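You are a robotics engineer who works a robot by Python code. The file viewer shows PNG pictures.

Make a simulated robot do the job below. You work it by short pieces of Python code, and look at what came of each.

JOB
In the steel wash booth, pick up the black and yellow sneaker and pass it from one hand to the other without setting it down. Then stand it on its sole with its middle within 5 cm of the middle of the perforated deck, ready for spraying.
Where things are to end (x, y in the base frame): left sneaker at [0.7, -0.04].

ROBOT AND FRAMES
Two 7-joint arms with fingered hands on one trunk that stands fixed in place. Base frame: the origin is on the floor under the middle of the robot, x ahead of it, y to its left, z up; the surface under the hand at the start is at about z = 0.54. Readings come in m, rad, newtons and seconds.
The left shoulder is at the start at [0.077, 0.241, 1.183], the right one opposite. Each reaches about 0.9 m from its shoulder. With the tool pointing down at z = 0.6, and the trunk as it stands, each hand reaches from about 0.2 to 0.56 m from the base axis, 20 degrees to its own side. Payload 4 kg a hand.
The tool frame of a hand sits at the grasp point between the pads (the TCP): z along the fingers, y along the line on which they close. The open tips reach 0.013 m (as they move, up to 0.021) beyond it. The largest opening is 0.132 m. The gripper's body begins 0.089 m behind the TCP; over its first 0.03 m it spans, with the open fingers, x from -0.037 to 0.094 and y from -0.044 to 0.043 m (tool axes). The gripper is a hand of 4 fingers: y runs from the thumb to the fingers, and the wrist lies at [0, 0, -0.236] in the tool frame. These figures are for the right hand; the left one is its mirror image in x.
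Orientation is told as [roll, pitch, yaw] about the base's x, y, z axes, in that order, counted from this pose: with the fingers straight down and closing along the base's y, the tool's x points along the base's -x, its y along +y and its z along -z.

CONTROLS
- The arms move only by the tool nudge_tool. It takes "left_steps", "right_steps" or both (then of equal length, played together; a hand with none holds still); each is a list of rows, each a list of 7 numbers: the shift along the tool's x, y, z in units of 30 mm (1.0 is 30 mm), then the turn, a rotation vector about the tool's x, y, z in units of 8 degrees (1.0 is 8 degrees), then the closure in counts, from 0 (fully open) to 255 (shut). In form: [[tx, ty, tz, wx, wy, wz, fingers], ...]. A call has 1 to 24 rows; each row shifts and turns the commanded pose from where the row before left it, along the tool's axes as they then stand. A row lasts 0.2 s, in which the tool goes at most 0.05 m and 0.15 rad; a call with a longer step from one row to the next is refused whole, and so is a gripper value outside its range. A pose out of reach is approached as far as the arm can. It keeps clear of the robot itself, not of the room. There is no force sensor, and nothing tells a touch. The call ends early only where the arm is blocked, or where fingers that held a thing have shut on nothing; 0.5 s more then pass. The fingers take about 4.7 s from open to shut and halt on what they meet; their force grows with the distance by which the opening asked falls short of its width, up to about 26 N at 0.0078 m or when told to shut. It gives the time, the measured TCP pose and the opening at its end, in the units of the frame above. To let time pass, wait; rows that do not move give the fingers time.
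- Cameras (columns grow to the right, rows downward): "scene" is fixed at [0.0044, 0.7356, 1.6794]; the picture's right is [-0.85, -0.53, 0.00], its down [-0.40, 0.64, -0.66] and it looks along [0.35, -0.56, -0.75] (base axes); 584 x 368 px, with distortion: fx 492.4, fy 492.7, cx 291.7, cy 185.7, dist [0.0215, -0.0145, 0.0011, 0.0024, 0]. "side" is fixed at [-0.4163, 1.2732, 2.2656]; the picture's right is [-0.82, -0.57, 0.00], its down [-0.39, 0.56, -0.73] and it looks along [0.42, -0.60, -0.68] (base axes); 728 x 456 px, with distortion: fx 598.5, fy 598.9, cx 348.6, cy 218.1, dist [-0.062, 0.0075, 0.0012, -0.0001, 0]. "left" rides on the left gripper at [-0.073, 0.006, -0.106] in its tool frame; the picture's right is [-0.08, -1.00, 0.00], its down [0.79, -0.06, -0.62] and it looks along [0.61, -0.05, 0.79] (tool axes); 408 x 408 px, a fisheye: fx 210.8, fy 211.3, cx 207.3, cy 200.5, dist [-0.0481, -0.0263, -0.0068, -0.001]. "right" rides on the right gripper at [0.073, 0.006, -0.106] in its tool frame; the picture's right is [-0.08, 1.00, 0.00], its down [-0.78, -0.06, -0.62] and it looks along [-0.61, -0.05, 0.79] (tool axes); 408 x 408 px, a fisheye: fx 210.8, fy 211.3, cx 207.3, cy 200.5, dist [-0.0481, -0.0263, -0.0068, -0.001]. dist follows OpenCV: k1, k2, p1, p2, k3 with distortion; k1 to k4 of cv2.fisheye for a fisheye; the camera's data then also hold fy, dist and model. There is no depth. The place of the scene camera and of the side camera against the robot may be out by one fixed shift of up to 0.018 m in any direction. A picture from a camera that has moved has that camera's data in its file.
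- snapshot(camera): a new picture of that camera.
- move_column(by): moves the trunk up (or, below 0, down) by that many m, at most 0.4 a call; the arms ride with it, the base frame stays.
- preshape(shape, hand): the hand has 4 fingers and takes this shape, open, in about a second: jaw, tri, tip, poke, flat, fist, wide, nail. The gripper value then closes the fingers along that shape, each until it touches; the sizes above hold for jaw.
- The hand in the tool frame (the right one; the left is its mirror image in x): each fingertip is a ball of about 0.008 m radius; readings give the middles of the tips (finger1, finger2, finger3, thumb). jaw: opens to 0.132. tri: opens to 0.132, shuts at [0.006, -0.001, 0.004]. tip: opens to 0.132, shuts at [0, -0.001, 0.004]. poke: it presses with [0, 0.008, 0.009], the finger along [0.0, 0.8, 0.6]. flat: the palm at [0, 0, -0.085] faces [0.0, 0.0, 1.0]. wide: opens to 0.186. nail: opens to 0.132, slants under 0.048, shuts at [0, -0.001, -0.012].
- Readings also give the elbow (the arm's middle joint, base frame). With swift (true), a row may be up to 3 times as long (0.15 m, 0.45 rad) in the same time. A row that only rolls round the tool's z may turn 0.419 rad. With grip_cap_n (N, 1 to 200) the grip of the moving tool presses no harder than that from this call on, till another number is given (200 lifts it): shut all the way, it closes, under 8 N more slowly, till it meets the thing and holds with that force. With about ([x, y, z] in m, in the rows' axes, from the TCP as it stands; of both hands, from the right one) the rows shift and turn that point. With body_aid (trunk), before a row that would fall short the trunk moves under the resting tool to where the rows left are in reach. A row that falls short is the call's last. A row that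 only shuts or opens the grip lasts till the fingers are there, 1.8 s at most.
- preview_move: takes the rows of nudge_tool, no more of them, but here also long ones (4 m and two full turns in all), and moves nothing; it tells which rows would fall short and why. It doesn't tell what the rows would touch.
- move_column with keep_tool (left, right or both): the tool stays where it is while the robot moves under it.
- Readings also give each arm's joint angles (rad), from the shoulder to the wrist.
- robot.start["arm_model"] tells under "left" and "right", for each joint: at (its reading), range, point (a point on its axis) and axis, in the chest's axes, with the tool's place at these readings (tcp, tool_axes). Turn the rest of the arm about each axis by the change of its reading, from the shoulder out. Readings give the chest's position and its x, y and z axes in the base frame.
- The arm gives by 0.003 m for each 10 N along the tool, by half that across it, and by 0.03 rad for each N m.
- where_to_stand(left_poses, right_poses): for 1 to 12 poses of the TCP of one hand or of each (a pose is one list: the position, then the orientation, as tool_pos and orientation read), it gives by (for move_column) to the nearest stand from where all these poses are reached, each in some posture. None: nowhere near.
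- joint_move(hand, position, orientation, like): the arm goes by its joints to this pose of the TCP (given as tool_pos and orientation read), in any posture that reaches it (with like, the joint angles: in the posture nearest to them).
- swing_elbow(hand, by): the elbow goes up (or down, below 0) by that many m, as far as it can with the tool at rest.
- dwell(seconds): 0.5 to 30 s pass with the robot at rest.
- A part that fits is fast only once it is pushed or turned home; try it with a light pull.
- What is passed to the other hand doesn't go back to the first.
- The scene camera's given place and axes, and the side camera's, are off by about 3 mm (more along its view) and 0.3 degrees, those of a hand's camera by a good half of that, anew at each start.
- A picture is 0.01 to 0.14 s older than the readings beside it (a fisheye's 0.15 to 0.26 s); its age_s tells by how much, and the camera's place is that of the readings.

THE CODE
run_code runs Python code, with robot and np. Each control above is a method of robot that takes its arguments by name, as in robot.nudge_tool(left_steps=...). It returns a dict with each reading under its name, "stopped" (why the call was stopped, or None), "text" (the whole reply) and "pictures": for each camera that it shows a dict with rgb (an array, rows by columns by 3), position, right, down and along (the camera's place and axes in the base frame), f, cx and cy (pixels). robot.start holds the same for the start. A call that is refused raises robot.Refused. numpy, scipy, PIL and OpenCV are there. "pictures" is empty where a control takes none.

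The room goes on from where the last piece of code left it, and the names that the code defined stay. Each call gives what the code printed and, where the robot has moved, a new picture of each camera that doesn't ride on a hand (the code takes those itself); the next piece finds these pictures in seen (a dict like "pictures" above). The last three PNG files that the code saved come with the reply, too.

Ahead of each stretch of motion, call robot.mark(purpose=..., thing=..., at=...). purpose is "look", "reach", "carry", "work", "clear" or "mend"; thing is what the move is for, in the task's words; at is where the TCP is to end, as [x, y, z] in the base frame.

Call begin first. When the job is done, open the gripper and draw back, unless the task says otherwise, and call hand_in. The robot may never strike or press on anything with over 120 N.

Request:
begin()

```text
The code runs in /workdir/runs/start0.
time: 0.0
left_tool_pos: [0.3349, 0.2022, 0.9067]
left_orientation: [0.001, 0.003, 0.0]
left_width: 0.1318
left_shape: jaw
left_fingertips: [[-0.0228, 0.0745, 0.005], [-0.0007, 0.074, 0.0064], [0.0231, 0.074, 0.0045], [0.0002, -0.0757, 0.0041]]
left_joint angles: [2.536, 0.459, 0.408, 2.51, 1.623, 0.606, -0.017]
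left_elbow: [0.3021, 0.3813, 1.4005]
right_tool_pos: [0.5895, -0.242, 0.9175]
right_orientation: [0.001, 0.001, 0.001]
right_width: 0.132
right_shape: jaw
right_fingertips: [[0.0229, 0.0741, 0.0051], [-0.0009, 0.0743, 0.0047], [-0.0228, 0.0736, 0.0057], [-0.0003, -0.0742, 0.0037]]
right_joint angles: [2.36, 0.012, 0.009, 1.555, -0.023, -0.7, -1.557]
right_elbow: [0.3617, -0.2455, 1.3786]
trunk travel left (down, up): [-0.197, 0.154]
chest position: [0.0573, 0.0004, 1.185]
chest axes: [[0.9946, -0.0002, -0.1036], [0.0002, 1.0, 0.0], [0.1036, 0.0, 0.9946]]
at 0 s; pictures: scene, side
```

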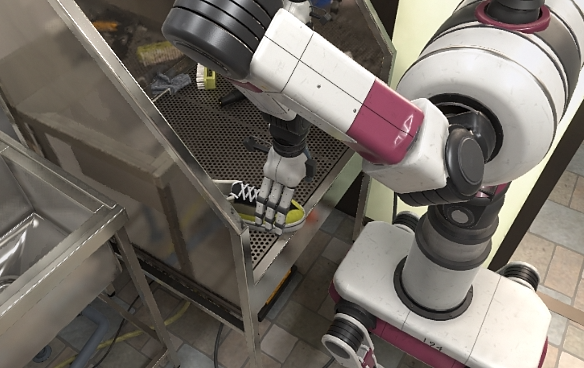

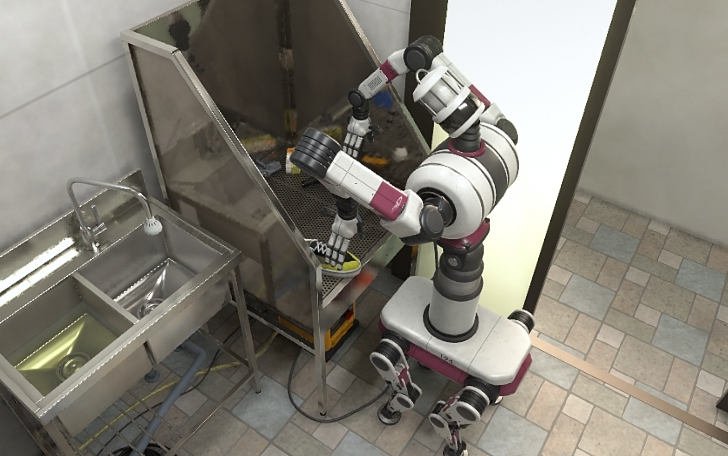

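```python
from PIL import Image
import cv2, json
print(robot.start.keys())
print(robot.start['arm_model'])
P={}
for c in ['scene','side','left','right']:
    r=robot.snapshot(camera=c)
    P[c]=r['pictures'][c]
    print(c,{k:v for k,v in P[c].items() if k!='rgb'})
def sv(p,name,s=2,box=None):
    im=Image.fromarray(p['rgb'] if isinstance(p,dict) else p)
    if box: im=im.crop(box)
    im=im.resize((int(im.width*s),int(im.height*s)),Image.LANCZOS); im.save(name)
sv(P['left'],'l.png',2.5); sv(P['right'],'r.png',2.5); sv(P['scene'],'sc.png',4,(120,20,400,300))
```

```text
dict_keys(['stopped', 'text', 'time', 'left_tool_pos', 'left_orientation', 'left_width', 'left_shape', 'left_fingertips', 'left_joint angles', 'left_elbow', 'right_tool_pos', 'right_orientation', 'right_width', 'right_shape', 'right_fingertips', 'right_joint angles', 'right_elbow', 'trunk travel left (down, up)', 'chest position', 'chest axes', 'pictures', 'arm_model'])
{'left': {'at': [2.53561, 0.45937, 0.40876, 2.50996, 1.62263, 0.60493, -0.0171], 'range': [[-1.15192, 2.96706], [-0.40143, 2.56563], [-2.56563, 2.56563], [0.03491, 2.51327], [-2.86234, 2.86234], [-2.00713, 2.00713], [-3.00197, 3.00197]], 'point': [[0.02, 0.1702, 0.0], [0.02, 0.2412, 0.0], [0.0726, 0.2868, 0.0759], [0.2212, 0.3825, 0.2414], [0.2608, 0.3241, 0.1624], [0.2807, 0.2017, -0.0137], [0.2862, 0.2018, -0.0685]], 'axis': [[0.0, -1.0, 0.0], [-0.8219, 0.0, 0.5696], [-0.5105, -0.4434, -0.7367], [0.0949, 0.8225, -0.5608], [-0.0925, 0.5682, 0.8177], [0.9948, 0.017, 0.1007], [-0.1008, -0.0005, 0.9949]], 'slides': [False, False, False, False, False, False, False], 'tcp': [0.3045, 0.2018, -0.2489], 'tool_axes': [[-0.9949, 0.0002, -0.1008], [0.0001, 1.0, 0.0005], [0.1008, 0.0005, -0.9949]]}, 'right': {'at': [2.35951, 0.01169, 0.00855, 1.55596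, -0.02182, -0.70005, -1.55736], 'range': [[-1.15192, 2.96706], [-0.40143, 2.56563], [-2.56563, 2.56563], [0.03491, 2.51327], [-2.86234, 2.86234], [-2.00713, 2.00713], [-3.00197, 3.00197]], 'point': [[0.02, -0.1702, 0.0], [0.02, -0.2412, 0.0], [0.0926, -0.2424, 0.073], [0.2835, -0.245, 0.222], [0.3776, -0.2445, 0.1735], [0.5326, -0.2427, 0.024], [0.5383, -0.2427, -0.0307]], 'axis': [[0.0, -1.0, 0.0], [0.7094, 0.0, -0.7048], [0.7048, -0.0117, 0.7093], [0.0022, 0.9999, 0.0144], [0.7199, 0.0084, -0.6941], [0.013, -0.9999, 0.0014], [0.1035, 0.0, -0.9946]], 'slides': [False, False, False, False, False, False, False], 'tcp': [0.5571, -0.2427, -0.2111], 'tool_axes': [[-0.9946, 0.0003, -0.1035], [0.0003, 1.0, 0.0], [0.1035, 0.0, -0.9946]]}}
scene {'position': array([0.0044, 0.7356, 1.6794]), 'right': array([-0.8496, -0.5274,  0.    ]), 'down': array([-0.3961,  0.6382, -0.6602]), 'along': array([ 0.3481, -0.5609, -0.7511]), 'f': 492.4, 'cx': 291.7, 'cy': 185.7, 'fy': 492.7, 'dist': array([ 0.0215, -0.0145,  0.0011,  0.0024,  0.    ]), 'model': 'radial', 'age_s': 0.111}
side {'position': array([-0.4163,  1.2732,  2.2656]), 'right': array([-0.8188, -0.5741,  0.    ]), 'down': array([-0.3893,  0.5553, -0.7349]), 'along': array([ 0.4219, -0.6018, -0.6781]), 'f': 598.5, 'cx': 348.6, 'cy': 218.1, 'fy': 598.9, 'dist': array([-0.062 ,  0.0075,  0.0012, -0.0001,  0.    ]), 'model': 'radial', 'age_s': 0.072}
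left {'position': array([0.408 , 0.2066, 1.0124]), 'right': array([ 0.0779, -0.9969, -0.0011]), 'down': array([-0.7835, -0.0618,  0.6183]), 'along': array([-0.6165, -0.0474, -0.786 ]), 'f': 210.8, 'cx': 207.3, 'cy': 200.5, 'fy': 211.3, 'dist': array([-0.0481, -0.0263, -0.0068, -0.001 ]), 'model': 'fisheye', 'age_s': 0.19}
right {'position': array([ 0.516 , -0.2386,  1.0244]), 'right': array([7.900e-02, 9.969e-01, 2.000e-04]), 'down': array([ 0.7851, -0.0623,  0.6162]), 'along': array([ 0.6143, -0.0485, -0.7876]), 'f': 210.8, 'cx': 207.3, 'cy': 200.5, 'fy': 211.3, 'dist': array([-0.0481, -0.0263, -0.0068, -0.001 ]), 'model': 'fisheye', 'age_s': 0.203}
at 0 s; pictures: l.png, r.png, sc.png
```

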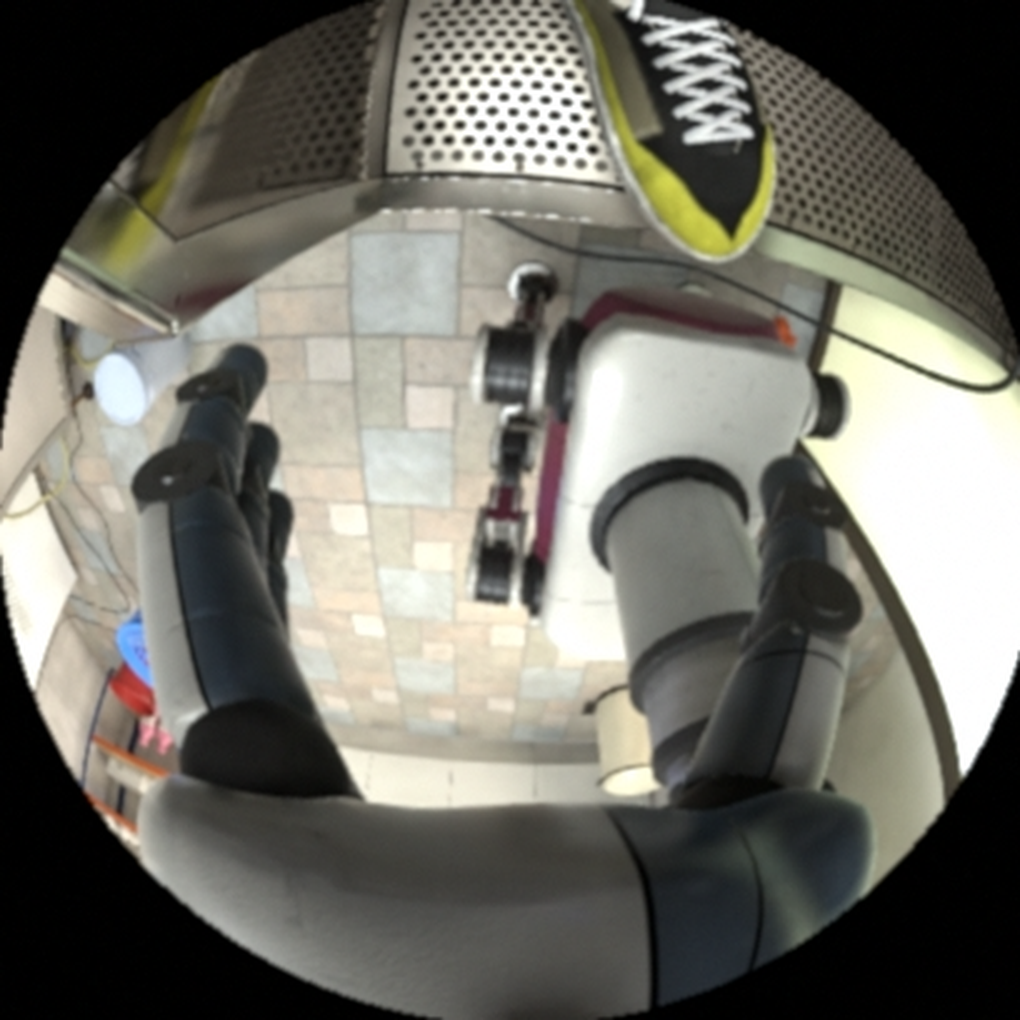

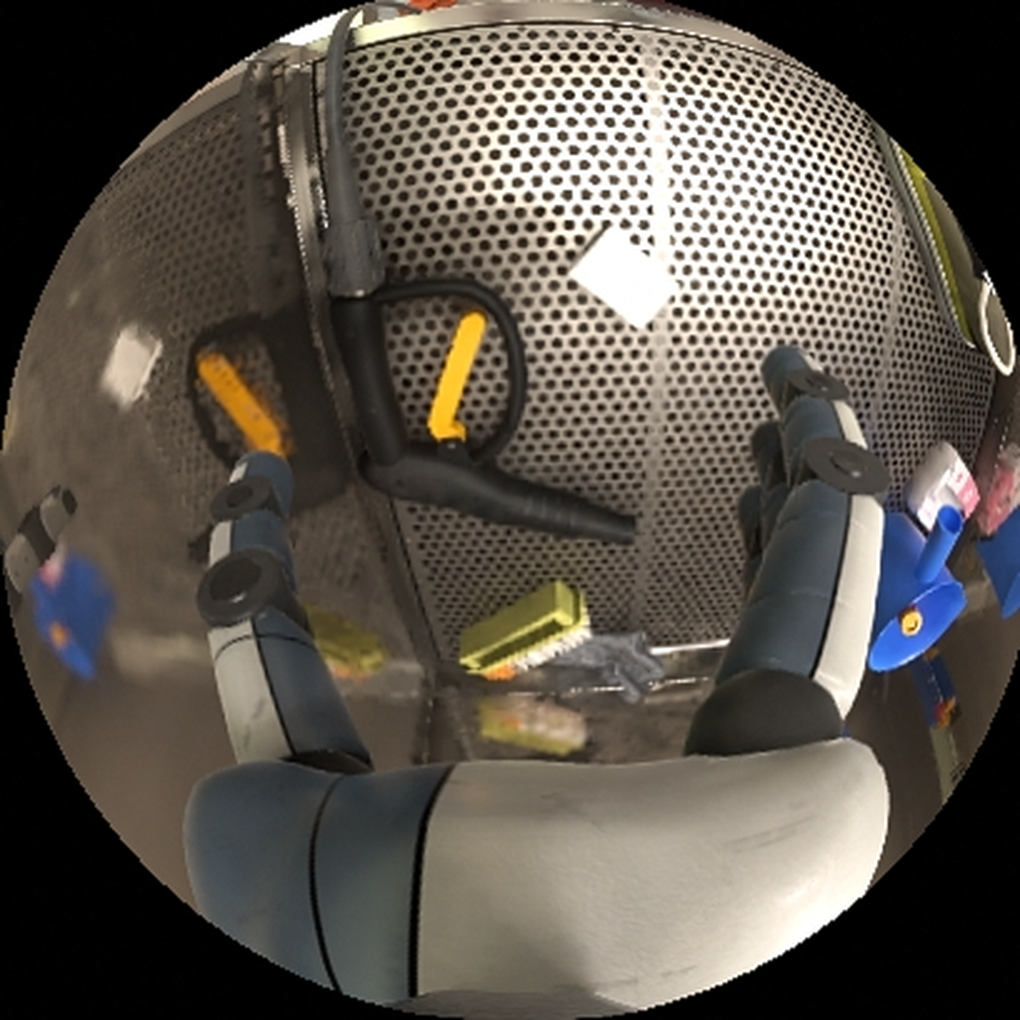

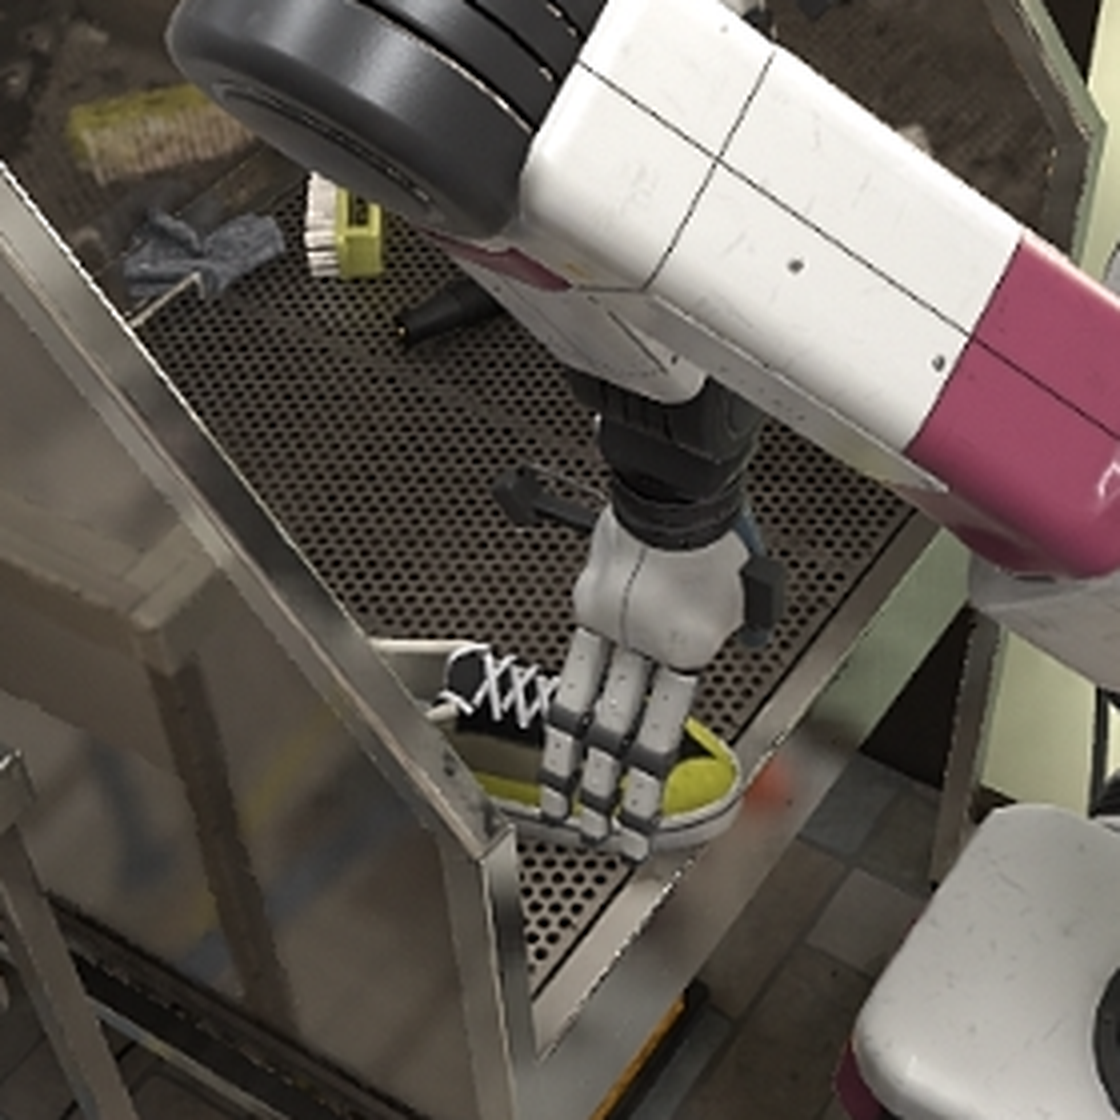

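```python
from scipy.spatial.transform import Rotation as Rot
def K(p): return np.array([[p['f'],0,p['cx']],[0,p['fy'],p['cy']],[0,0,1.]])
def RC(p): return np.array([p['right'],p['down'],p['along']])
def proj(p,X):
    X=np.atleast_2d(np.array(X,float)); c=(X-p['position'])@RC(p).T
    d=p['dist']
    if p['model']=='fisheye':
        r=np.hypot(c[:,0],c[:,1]); th=np.arctan2(r,c[:,2])
        td=th*(1+d[0]*th**2+d[1]*th**4+d[2]*th**6+d[3]*th**8)
        td=np.where(th>1.3,10,td)
        s=td/np.maximum(r,1e-9); x=c[:,0]*s;y=c[:,1]*s
    else:
        x0=c[:,0]/c[:,2];y0=c[:,1]/c[:,2]; r2=x0**2+y0**2
        k=1+d[0]*r2+d[1]*r2**2+d[4]*r2**3
        x=x0*k+2*d[2]*x0*y0+d[3]*(r2+2*x0**2); y=y0*k+d[2]*(r2+2*y0**2)+2*d[3]*x0*y0
    return np.stack([x*p['f']+p['cx'],y*p['fy']+p['cy']],1)
def ray(p,u,v):
    pt=np.array([[[u,v]]],float)
    if p['model']=='fisheye':
        x=(u-p['cx'])/p['f'];y=(v-p['cy'])/p['fy'];td=np.hypot(x,y);d=p['dist']
        ths=np.linspace(0,1.3,3000);f=ths*(1+d[0]*ths**2+d[1]*ths**4+d[2]*ths**6+d[3]*ths**8)
        th=np.interp(td,f,ths); c=np.array([np.sin(th)*x/td,np.sin(th)*y/td,np.cos(th)])
    else:
        n=cv2.undistortPoints(pt,K(p),p['dist'])[0,0]; c=np.array([n[0],n[1],1]);c/=np.linalg.norm(c)
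    return c@RC(p)
def onz(p,u,v,z):
    d=ray(p,u,v); return p['position']+d*(z-p['position'][2])/d[2]
def tri(obs):
    A=np.zeros((3,3));b=np.zeros(3)
    for p,u,v in obs:
        d=ray(p,u,v);M=np.eye(3)-np.outer(d,d);A+=M;b+=M@p['position']
    X=np.linalg.solve(A,b)
    return X,[np.linalg.norm(np.cross(X-p['position'],ray(p,u,v))) for p,u,v in obs]
def ortho(p,z,xr=(0.25,1.15),yr=(-0.55,0.45),res=0.001,grid=0.1):
    xs=np.arange(xr[1],xr[0],-res);ys=np.arange(yr[1],yr[0],-res)
    X,Y=np.meshgrid(xs,ys,indexing='ij')
    uv=proj(p,np.stack([X.ravel(),Y.ravel(),np.full(X.size,z)],1)).reshape(*X.shape,2).astype(np.float32)
    im=cv2.remap(p['rgb'],uv[...,0],uv[...,1],cv2.INTER_CUBIC).copy()
    for x in np.arange(np.ceil(xr[0]/grid)*grid,xr[1],grid):
        r=int(round((xr[1]-x)/res));cv2.line(im,(0,r),(im.shape[1],r),(0,255,255),1);cv2.putText(im,'%.2f'%x,(2,r-2),0,0.45,(255,0,0),1)
    for y in np.arange(np.ceil(yr[0]/grid)*grid,yr[1],grid):
        c=int(round((yr[1]-y)/res));cv2.line(im,(c,0),(c,im.shape[0]),(0,255,255),1);cv2.putText(im,'%.2f'%y,(c+2,12),0,0.45,(255,0,0),1)
    return im
np.set_printoptions(precision=4,suppress=True)
sv(P['side'],'sd.png',4,(200,60,460,330))
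sv(ortho(P['right'],0.54),'or.png',1); sv(ortho(P['left'],0.54),'ol.png',1)
```

```text
at 0 s; pictures: sd.png, or.png, ol.png
```

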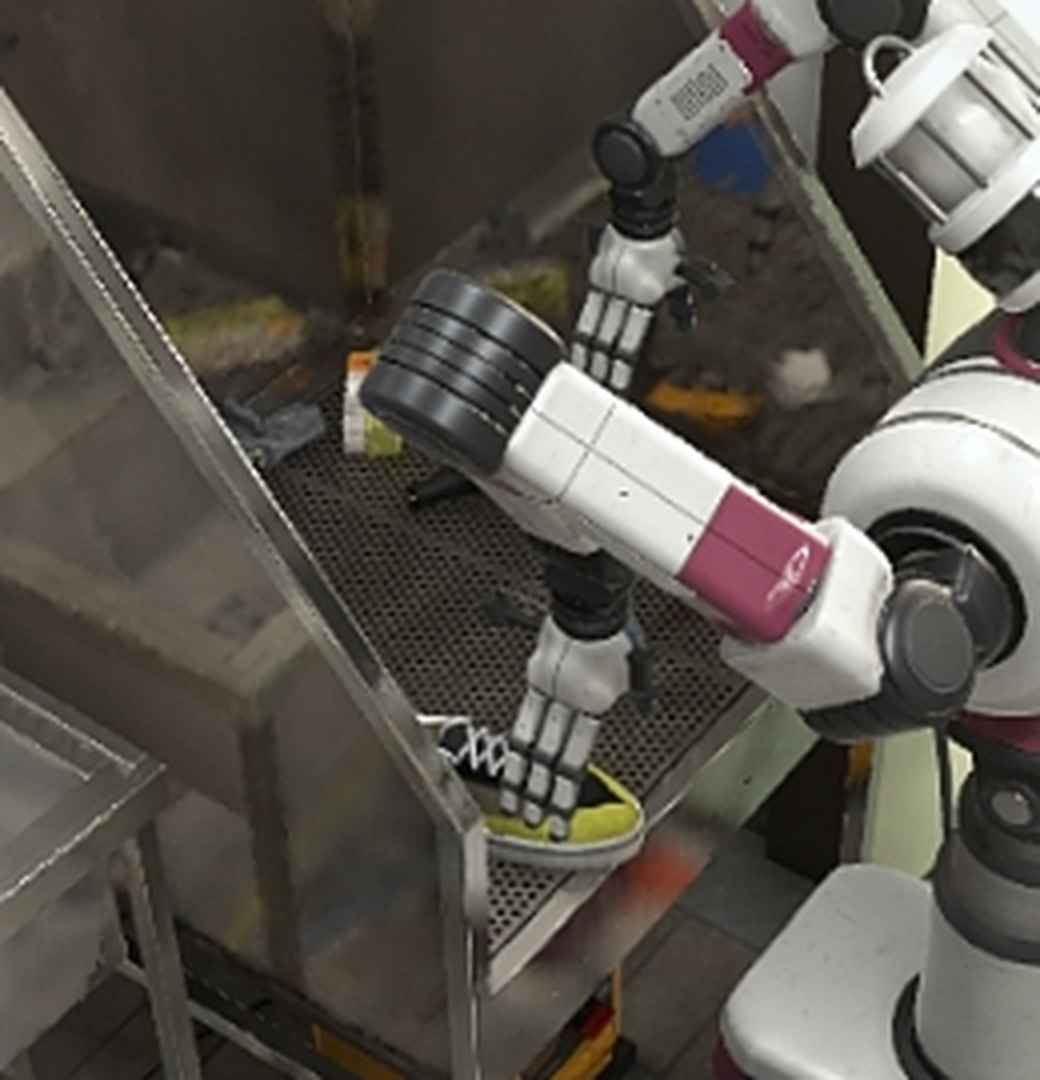

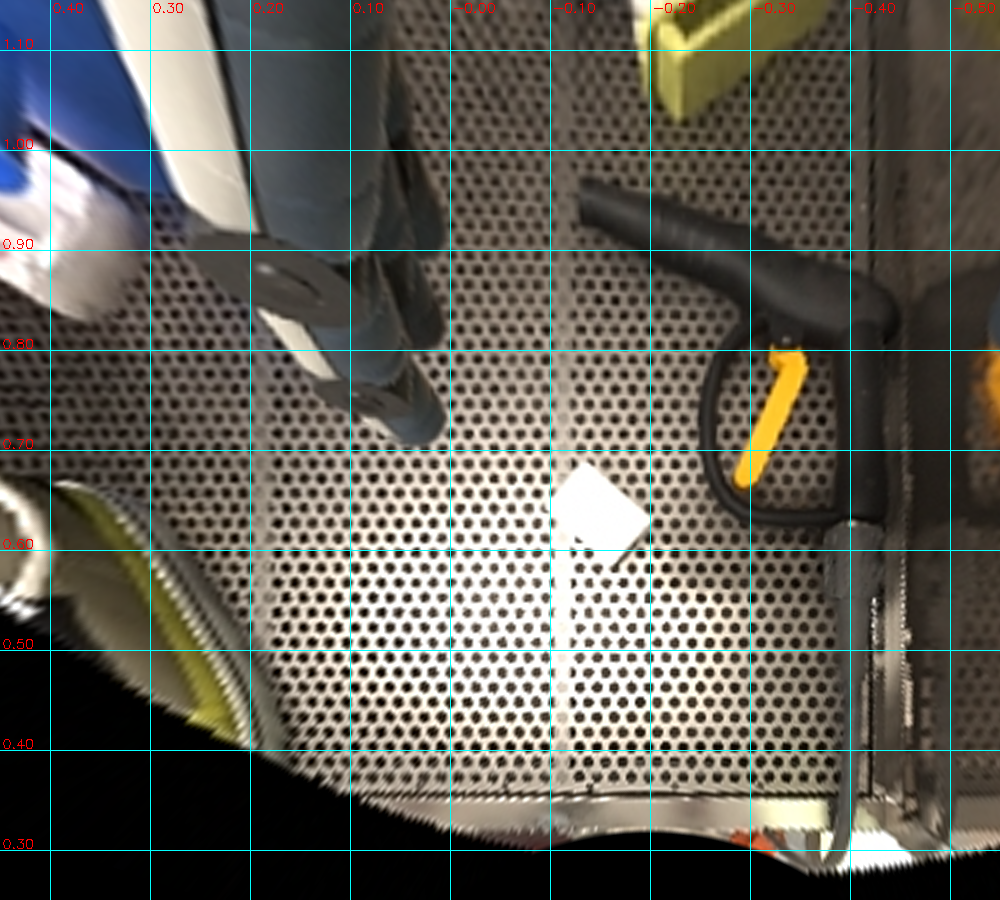

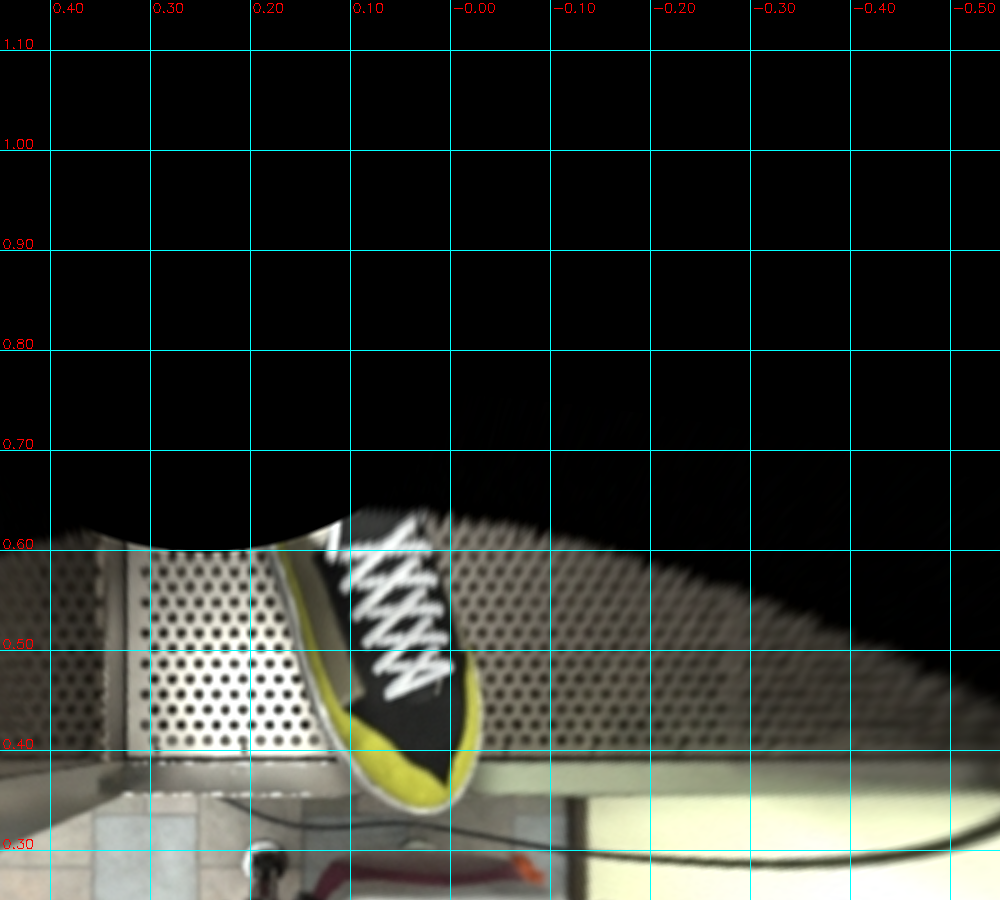

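```python
L,Rr,S,D=P['left'],P['right'],P['scene'],P['side']
def px(u,v,s,box=(0,0)): return ((u+0.5)/s-0.5+box[0],(v+0.5)/s-0.5+box[1])
# front edge line of deck
for z in [0.54,0.6,0.63,0.66,0.69]:
    print(z,onz(L,*px(500,175,2.5),z),onz(Rr,*px(560,24,2.5),z),onz(S,*px(600,915,4,(120,20)),z),onz(S,*px(850,585,4,(120,20)),z),onz(D,*px(700,745,4,(200,60)),z))
print('nozzle',tri([(Rr,*px(636,530,2.5)),(S,*px(402,331,4,(120,20))),(D,*px(412,497,4,(200,60)))]))
print('toe black tip',tri([(L,*px(732,240,2.5)),(S,*px(718,760,4,(120,20))),(D,*px(625,803,4,(200,60)))]))
z=0.66
a=np.hstack([ortho(Rr,z,res=0.00125),ortho(L,z,res=0.00125)]);b=np.hstack([ortho(S,z,res=0.00125),ortho(D,z,res=0.00125)])
sv(a,'a.png',1);sv(b,'b.png',1)
```

```text
0.54 [0.3916 0.2221 0.54  ] [ 0.3588 -0.1894  0.54  ] [0.4627 0.1132 0.54  ] [ 0.4673 -0.2549  0.54  ] [ 0.4759 -0.183   0.54  ]
0.6 [0.3937 0.2202 0.6   ] [ 0.3782 -0.1955  0.6   ] [0.4385 0.146  0.6   ] [ 0.4429 -0.2027  0.6   ] [ 0.4449 -0.1324  0.6   ]
0.63 [0.3948 0.2192 0.63  ] [ 0.388  -0.1985  0.63  ] [0.4265 0.1624 0.63  ] [ 0.4307 -0.1766  0.63  ] [ 0.4294 -0.1071  0.63  ]
0.66 [0.3958 0.2182 0.66  ] [ 0.3977 -0.2016  0.66  ] [0.4144 0.1788 0.66  ] [ 0.4185 -0.1506  0.66  ] [ 0.4139 -0.0818  0.66  ]
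0.69 [0.3968 0.2172 0.69  ] [ 0.4075 -0.2046  0.69  ] [0.4023 0.1952 0.69  ] [ 0.4063 -0.1245  0.69  ] [ 0.3984 -0.0565  0.69  ]
nozzle (array([ 0.8168, -0.1639,  0.7071]), [np.float64(0.012637817286356571), np.float64(0.005488967364825533), np.float64(0.007753535246458044)])
toe black tip (array([0.382 , 0.0927, 0.7478]), [np.float64(0.0009128239305408232), np.float64(0.0027497494955450474), np.float64(0.0029535972624591777)])
at 0 s; pictures: a.png, b.png
```

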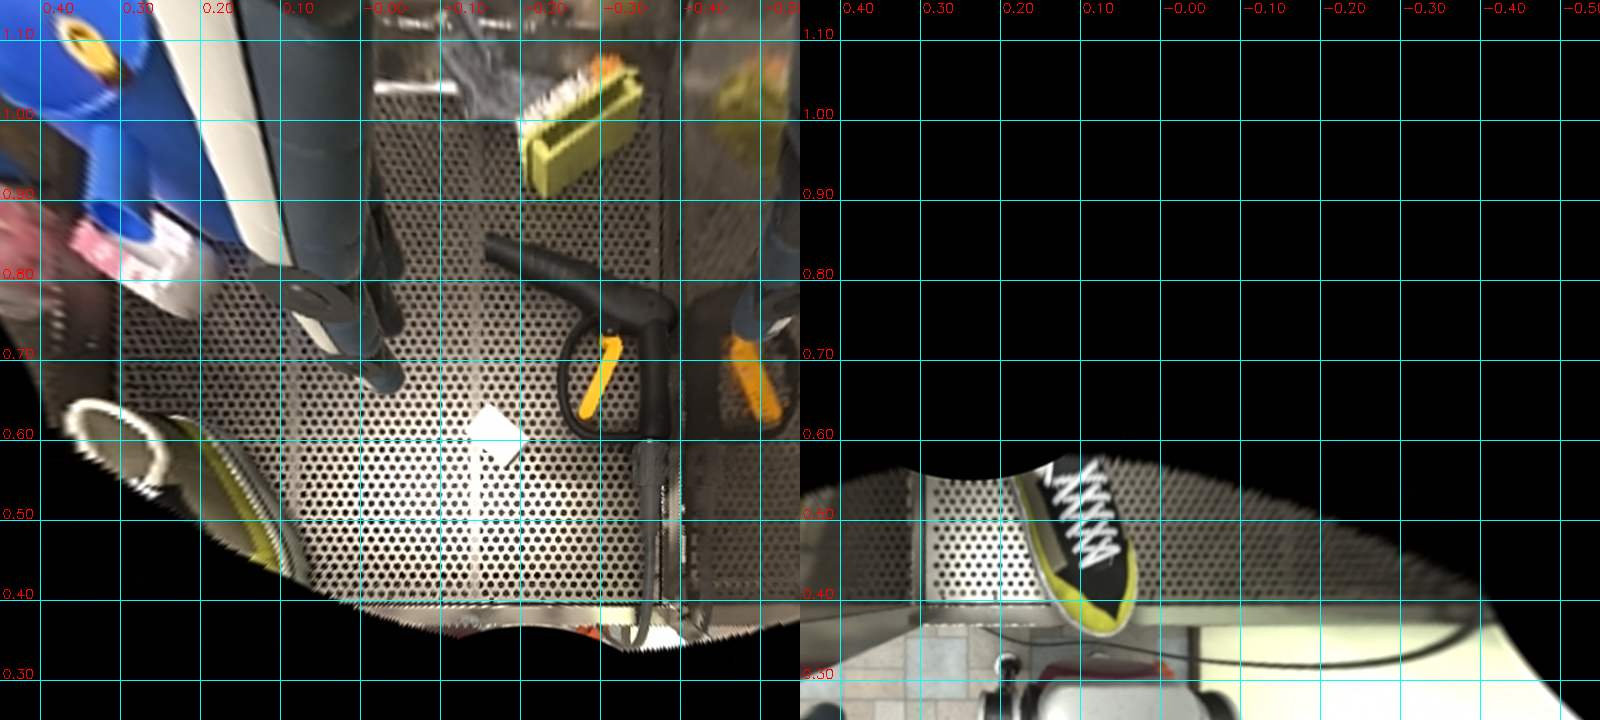

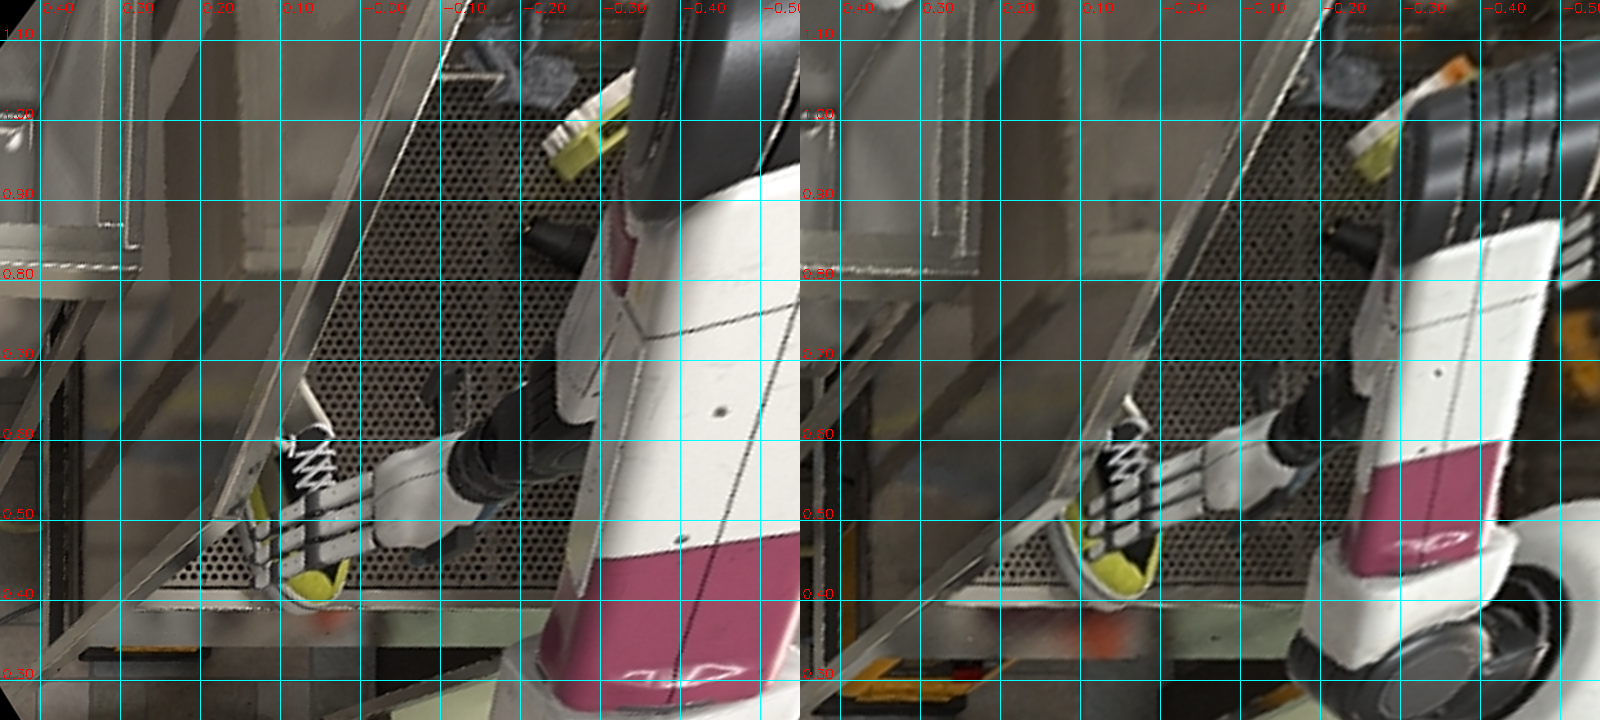

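```python
def pitch(p,z,xr,yr):
    im=ortho(p,z,xr,yr,res=0.001,grid=100).astype(float).mean(2)
    im-=cv2.GaussianBlur(im,(0,0),8)
    w=np.outer(np.hanning(im.shape[0]),np.hanning(im.shape[1]));N=4096
    F=np.abs(np.fft.fftshift(np.fft.fft2(im*w,(N,N))));f=np.fft.fftshift(np.fft.fftfreq(N))
    FX,FY=np.meshgrid(f,f,indexing='ij');R=np.hypot(FX,FY);F[(R<0.05)|(R>0.13)|(FX<0)]=0
    out=[]
    for i in range(3):
        k=np.unravel_index(F.argmax(),F.shape);out.append((round(1/R[k],3),round(np.degrees(np.arctan2(FY[k],FX[k])),1)))
        F[np.hypot(FX-FX[k],FY-FY[k])<0.03]=0
    return [(float(a),float(b)) for a,b in out]
print(pitch(Rr,.66,(0.41,0.56),(-0.3,0.03)))
print(pitch(L,.66,(0.405,0.545),(0.18,0.285)))
print(pitch(L,.66,(0.405,0.53),(-0.12,0.02)))
print(pitch(S,.66,(0.70,0.82),(-0.2,0.02)))
print(pitch(D,.66,(0.70,0.82),(-0.22,-0.05)))
R0=np.diag([-1.,1,-1])
def Rof(o): return Rot.from_euler('xyz',o).as_matrix()@R0
def oof(R): return Rot.from_matrix(R@R0).as_euler('xyz')
st=robot.start
def tips(st,h): return np.array(st[h+'_tool_pos'])+np.array(st[h+'_fingertips'])@Rof(st[h+'_orientation']).T
def draw(p,X,s,box,name=None,col=(255,0,0)):
    im=Image.fromarray(p['rgb']).crop(box);im=np.array(im.resize((int(im.width*s),int(im.height*s)),Image.LANCZOS))
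    for u,v in proj(p,X):
        cv2.circle(im,(int(round((u+.5-box[0])*s-.5)),int(round((v+.5-box[1])*s-.5))),3,col,-1)
    if name: Image.fromarray(im).save(name)
    return im
T=np.vstack([tips(st,'left'),tips(st,'right')])
draw(S,T,8,(200,130,330,260),'a.png');draw(D,T,6,(290,110,400,290),'b.png');
```

```text
[(11.274, -60.1), (11.228, 59.7), (11.222, 0.0)]
[(11.442, -60.0), (11.426, 59.9), (11.409, 0.0)]
[(11.426, 59.9), (11.409, 0.0), (11.458, -60.1)]
[(11.217, 59.9), (11.284, 0.0), (11.251, -60.5)]
[(11.107, 59.9), (11.13, 0.3), (13.701, -48.5)]
at 0 s; pictures: a.png, b.png
```

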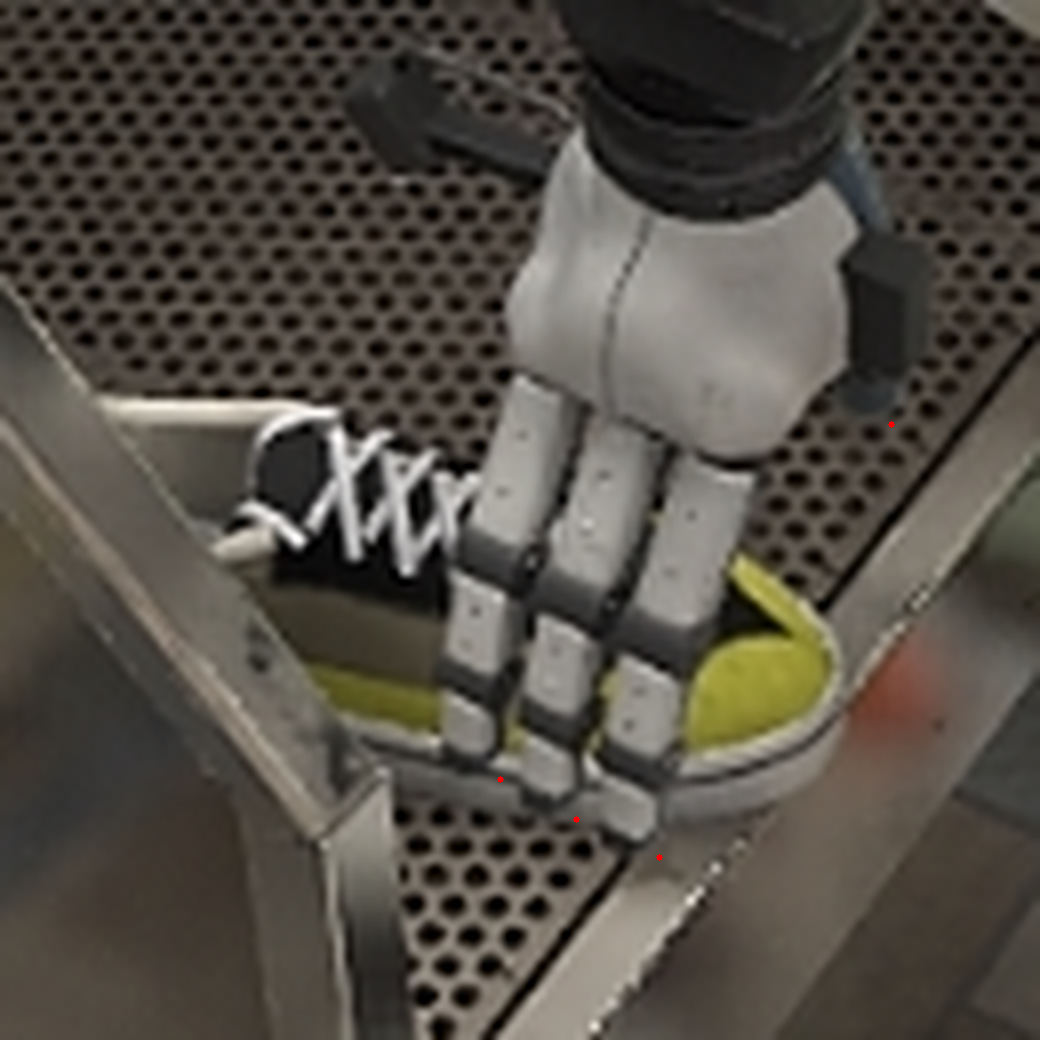

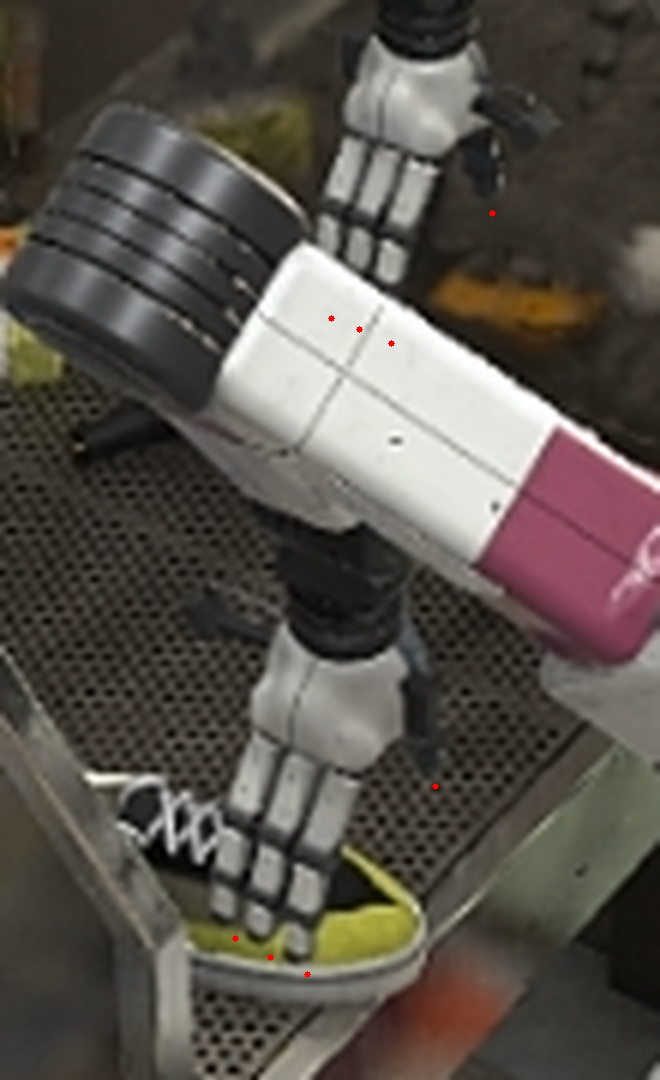

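```python
def fixS(p):
    q=dict(p);q['position']=p['position']+0.0065*p['right']+0.009*p['down'];return q
def fixD(p):
    q=dict(p);q['position']=p['position']+0.005*p['right']+0.014*p['down'];return q
S=fixS(P['scene']);D=fixD(P['side'])
sv(L,'a.png',8,(215,0,325,115));sv(Rr,'b.png',8,(330,35,408,165));sv(S,'c.png',10,(205,165,315,245))
```

```text
at 0 s; pictures: a.png, b.png, c.png
```

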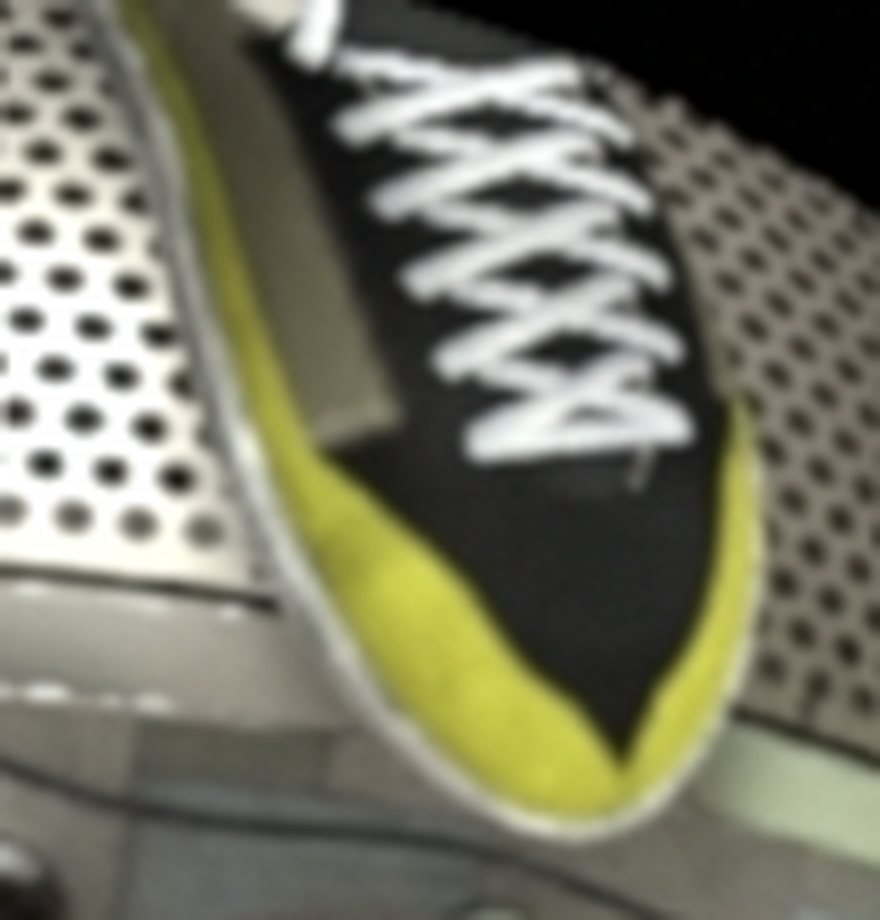

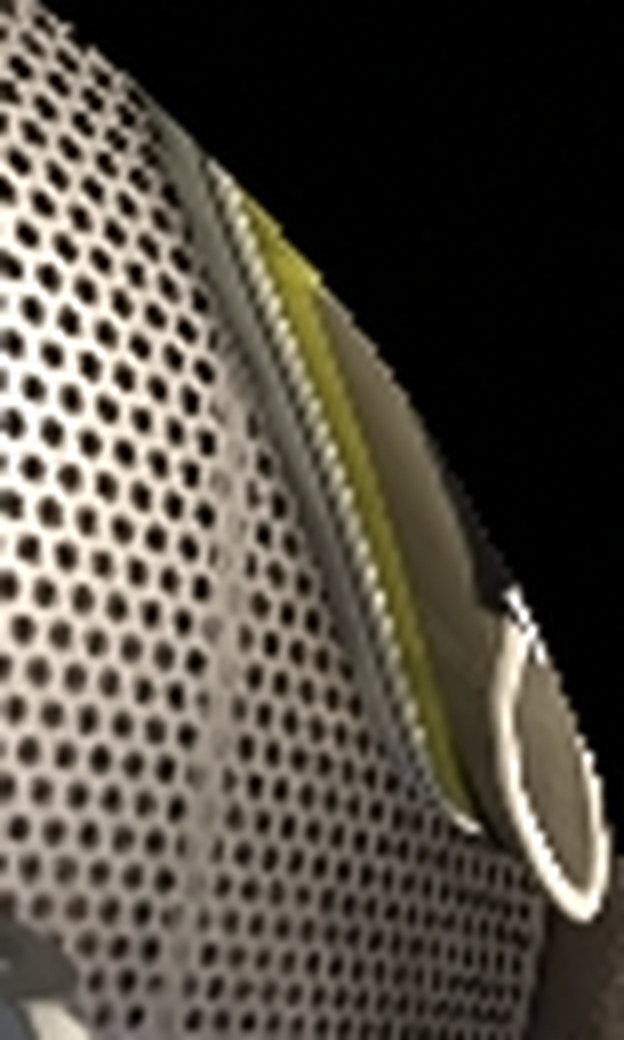

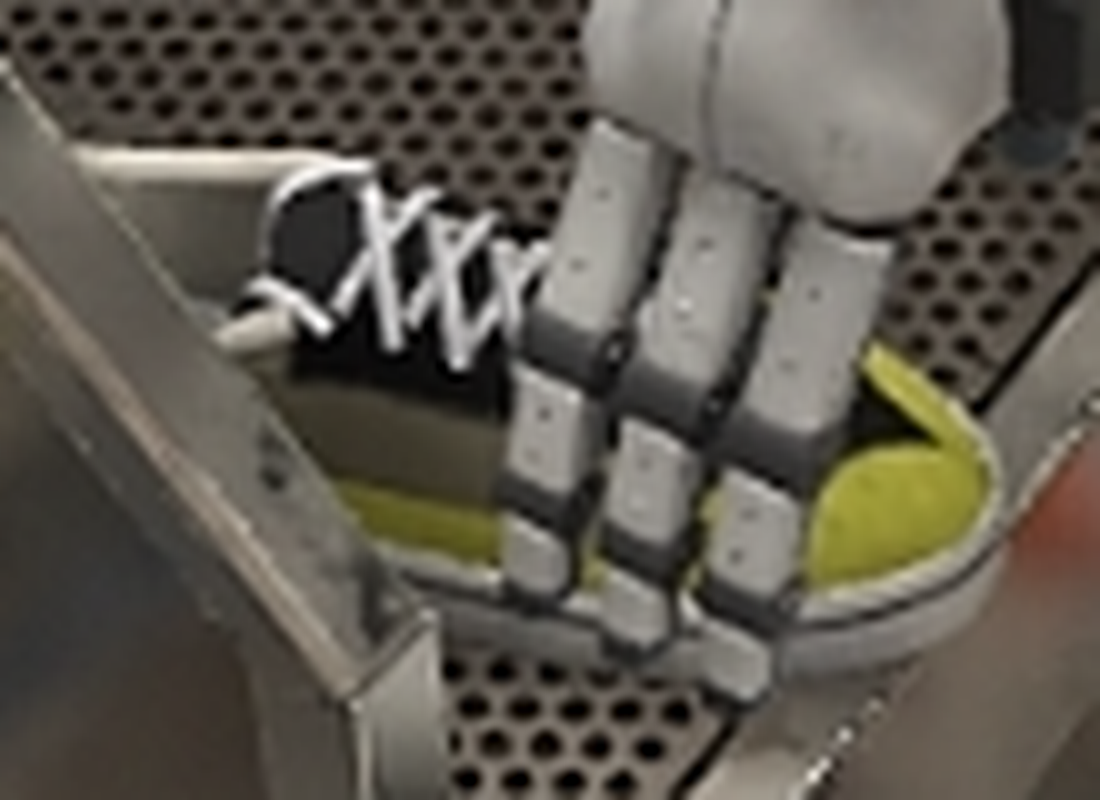

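```python
l=lambda u,v:(L,*px(u,v,8,(215,0)));r_=lambda u,v:(Rr,*px(u,v,8,(330,35)));s=lambda u,v:(S,*px(u,v,10,(205,165)))
for n,o in dict(toe=[l(622,772),s(945,445)],e0=[l(312,62),s(325,328)],e1=[l(345,132),s(393,347)],e2=[l(382,207),s(458,366)],f1=[l(632,140),s(432,193)],blk=[l(245,45),s(293,380)],collarR=[r_(515,597),s(370,165)],collarR2=[r_(500,720),s(130,160)]).items():
    print(n,tri(o))
print('sole bottom, right side');
for u,v in [(150,150),(185,260),(225,365),(290,520),(345,660),(385,745),(420,795)]: print(onz(*r_(u,v),0.66))
print('sole bottom, left side');
for u,v in [(75,10),(135,130),(165,260),(200,420),(250,550)]: print(onz(*l(u,v),0.66))
print('scene sole bottom');
for u,v in [(450,650),(580,672),(800,682),(900,665)]: print(onz(*s(u,v),0.66))
for z in [0.69,0.70,0.71,0.72]: print(z,'toe',onz(*l(590,838),z),'ball R',onz(*l(765,560),z),'ball L',onz(*l(265,520),z),'heel',onz(*r_(475,830),z))
for z in [0.75,0.76,0.77,0.78]: print(z,'collar heel',onz(*r_(590,912),z),onz(*r_(503,740),z),onz(*r_(598,800),z))
# wall
print('wall knee',tri([(S,*px(478,862,4,(120,20))),(D,*px(462,840,4,(200,60)))]))
def ony(p,u,v,y):
    d=ray(p,u,v); return p['position']+d*(y-p['position'][1])/d[1]
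for uv in [(315,270),(178,55),(122,35),(322,415)]: print(ony(D,*uv,0.33))
print(tri([(S,*px(512,828,4,(120,20))),(L,*px(177,328,2.5))]))
```

```text
toe (array([0.38  , 0.083 , 0.7228]), [np.float64(0.0004899054116220827), np.float64(0.000486968498639099)])
e0 (array([0.505 , 0.1614, 0.7672]), [np.float64(0.002166262789834017), np.float64(0.0021641167193182666)])
e1 (array([0.49  , 0.1554, 0.764 ]), [np.float64(0.0017477819227004465), np.float64(0.0017453783787910499)])
e2 (array([0.4767, 0.148 , 0.7581]), [np.float64(0.0017166366829534183), np.float64(0.0017143646447191885)])
f1 (array([0.5115, 0.1081, 0.7617]), [np.float64(0.0023047465843440895), np.float64(0.002302734837296459)])
blk (array([0.5117, 0.1688, 0.7512]), [np.float64(0.0014812965581723105), np.float64(0.001478231356073725)])
collarR (array([0.5278, 0.1137, 0.7674]), [np.float64(0.0007219577432440577), np.float64(0.0007151521739952351)])
collarR2 (array([0.5781, 0.1338, 0.7511]), [np.float64(0.010747799077504094), np.float64(0.010746583630027258)])
sole bottom, right side
[0.4398 0.0593 0.66  ]
[0.4751 0.0668 0.66  ]
[0.505  0.0804 0.66  ]
[0.547  0.1094 0.66  ]
[0.586  0.1411 0.66  ]
[0.6101 0.1682 0.66  ]
[0.6238 0.1935 0.66  ]
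sole bottom, left side
[0.5503 0.1905 0.66  ]
[0.511 0.176 0.66 ]
[0.4749 0.1676 0.66  ]
[0.4358 0.1574 0.66  ]
[0.4071 0.1444 0.66  ]
scene sole bottom
[0.4779 0.1636 0.66  ]
[0.4459 0.1518 0.66  ]
[0.397  0.1251 0.66  ]
[0.3783 0.1072 0.66  ]
0.69 toe [0.3607 0.0728 0.69  ] ball R [0.4342 0.0433 0.69  ] ball L [0.4141 0.1475 0.69  ] heel [0.6209 0.196  0.69  ]
0.7 toe [0.3621 0.077  0.7   ] ball R [0.4334 0.0483 0.7   ] ball L [0.4139 0.1493 0.7   ] heel [0.6178 0.183  0.7   ]
0.71 toe [0.3636 0.0811 0.71  ] ball R [0.4326 0.0534 0.71  ] ball L [0.4137 0.1512 0.71  ] heel [0.6146 0.17   0.71  ]
0.72 toe [0.3651 0.0853 0.72  ] ball R [0.4318 0.0585 0.72  ] ball L [0.4135 0.153  0.72  ] heel [0.6115 0.157  0.72  ]
0.75 collar heel [0.6147 0.2064 0.75  ] [0.5734 0.1294 0.75  ] [0.5764 0.2053 0.75  ]
0.76 collar heel [0.6111 0.1902 0.76  ] [0.5713 0.116  0.76  ] [0.5742 0.1892 0.76  ]
0.77 collar heel [0.6075 0.174  0.77  ] [0.5692 0.1026 0.77  ] [0.572 0.173 0.77 ]
0.78 collar heel [0.6039 0.1578 0.78  ] [0.5672 0.0892 0.78  ] [0.5698 0.1568 0.78  ]
wall knee (array([0.3755, 0.3167, 0.8908]), [np.float64(0.0018377279956655812), np.float64(0.0018378624923925994)])
[0.3636 0.33   0.9065]
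[0.8046 0.33   1.49  ]
[1.043  0.33   1.4852]
[0.3707 0.33   0.0307]
(array([0.3708, 0.2951, 0.8992]), [np.float64(0.00044930752258906173), np.float64(0.0004545556472016575)])
at 0 s; pictures: none, as the robot has not moved
```

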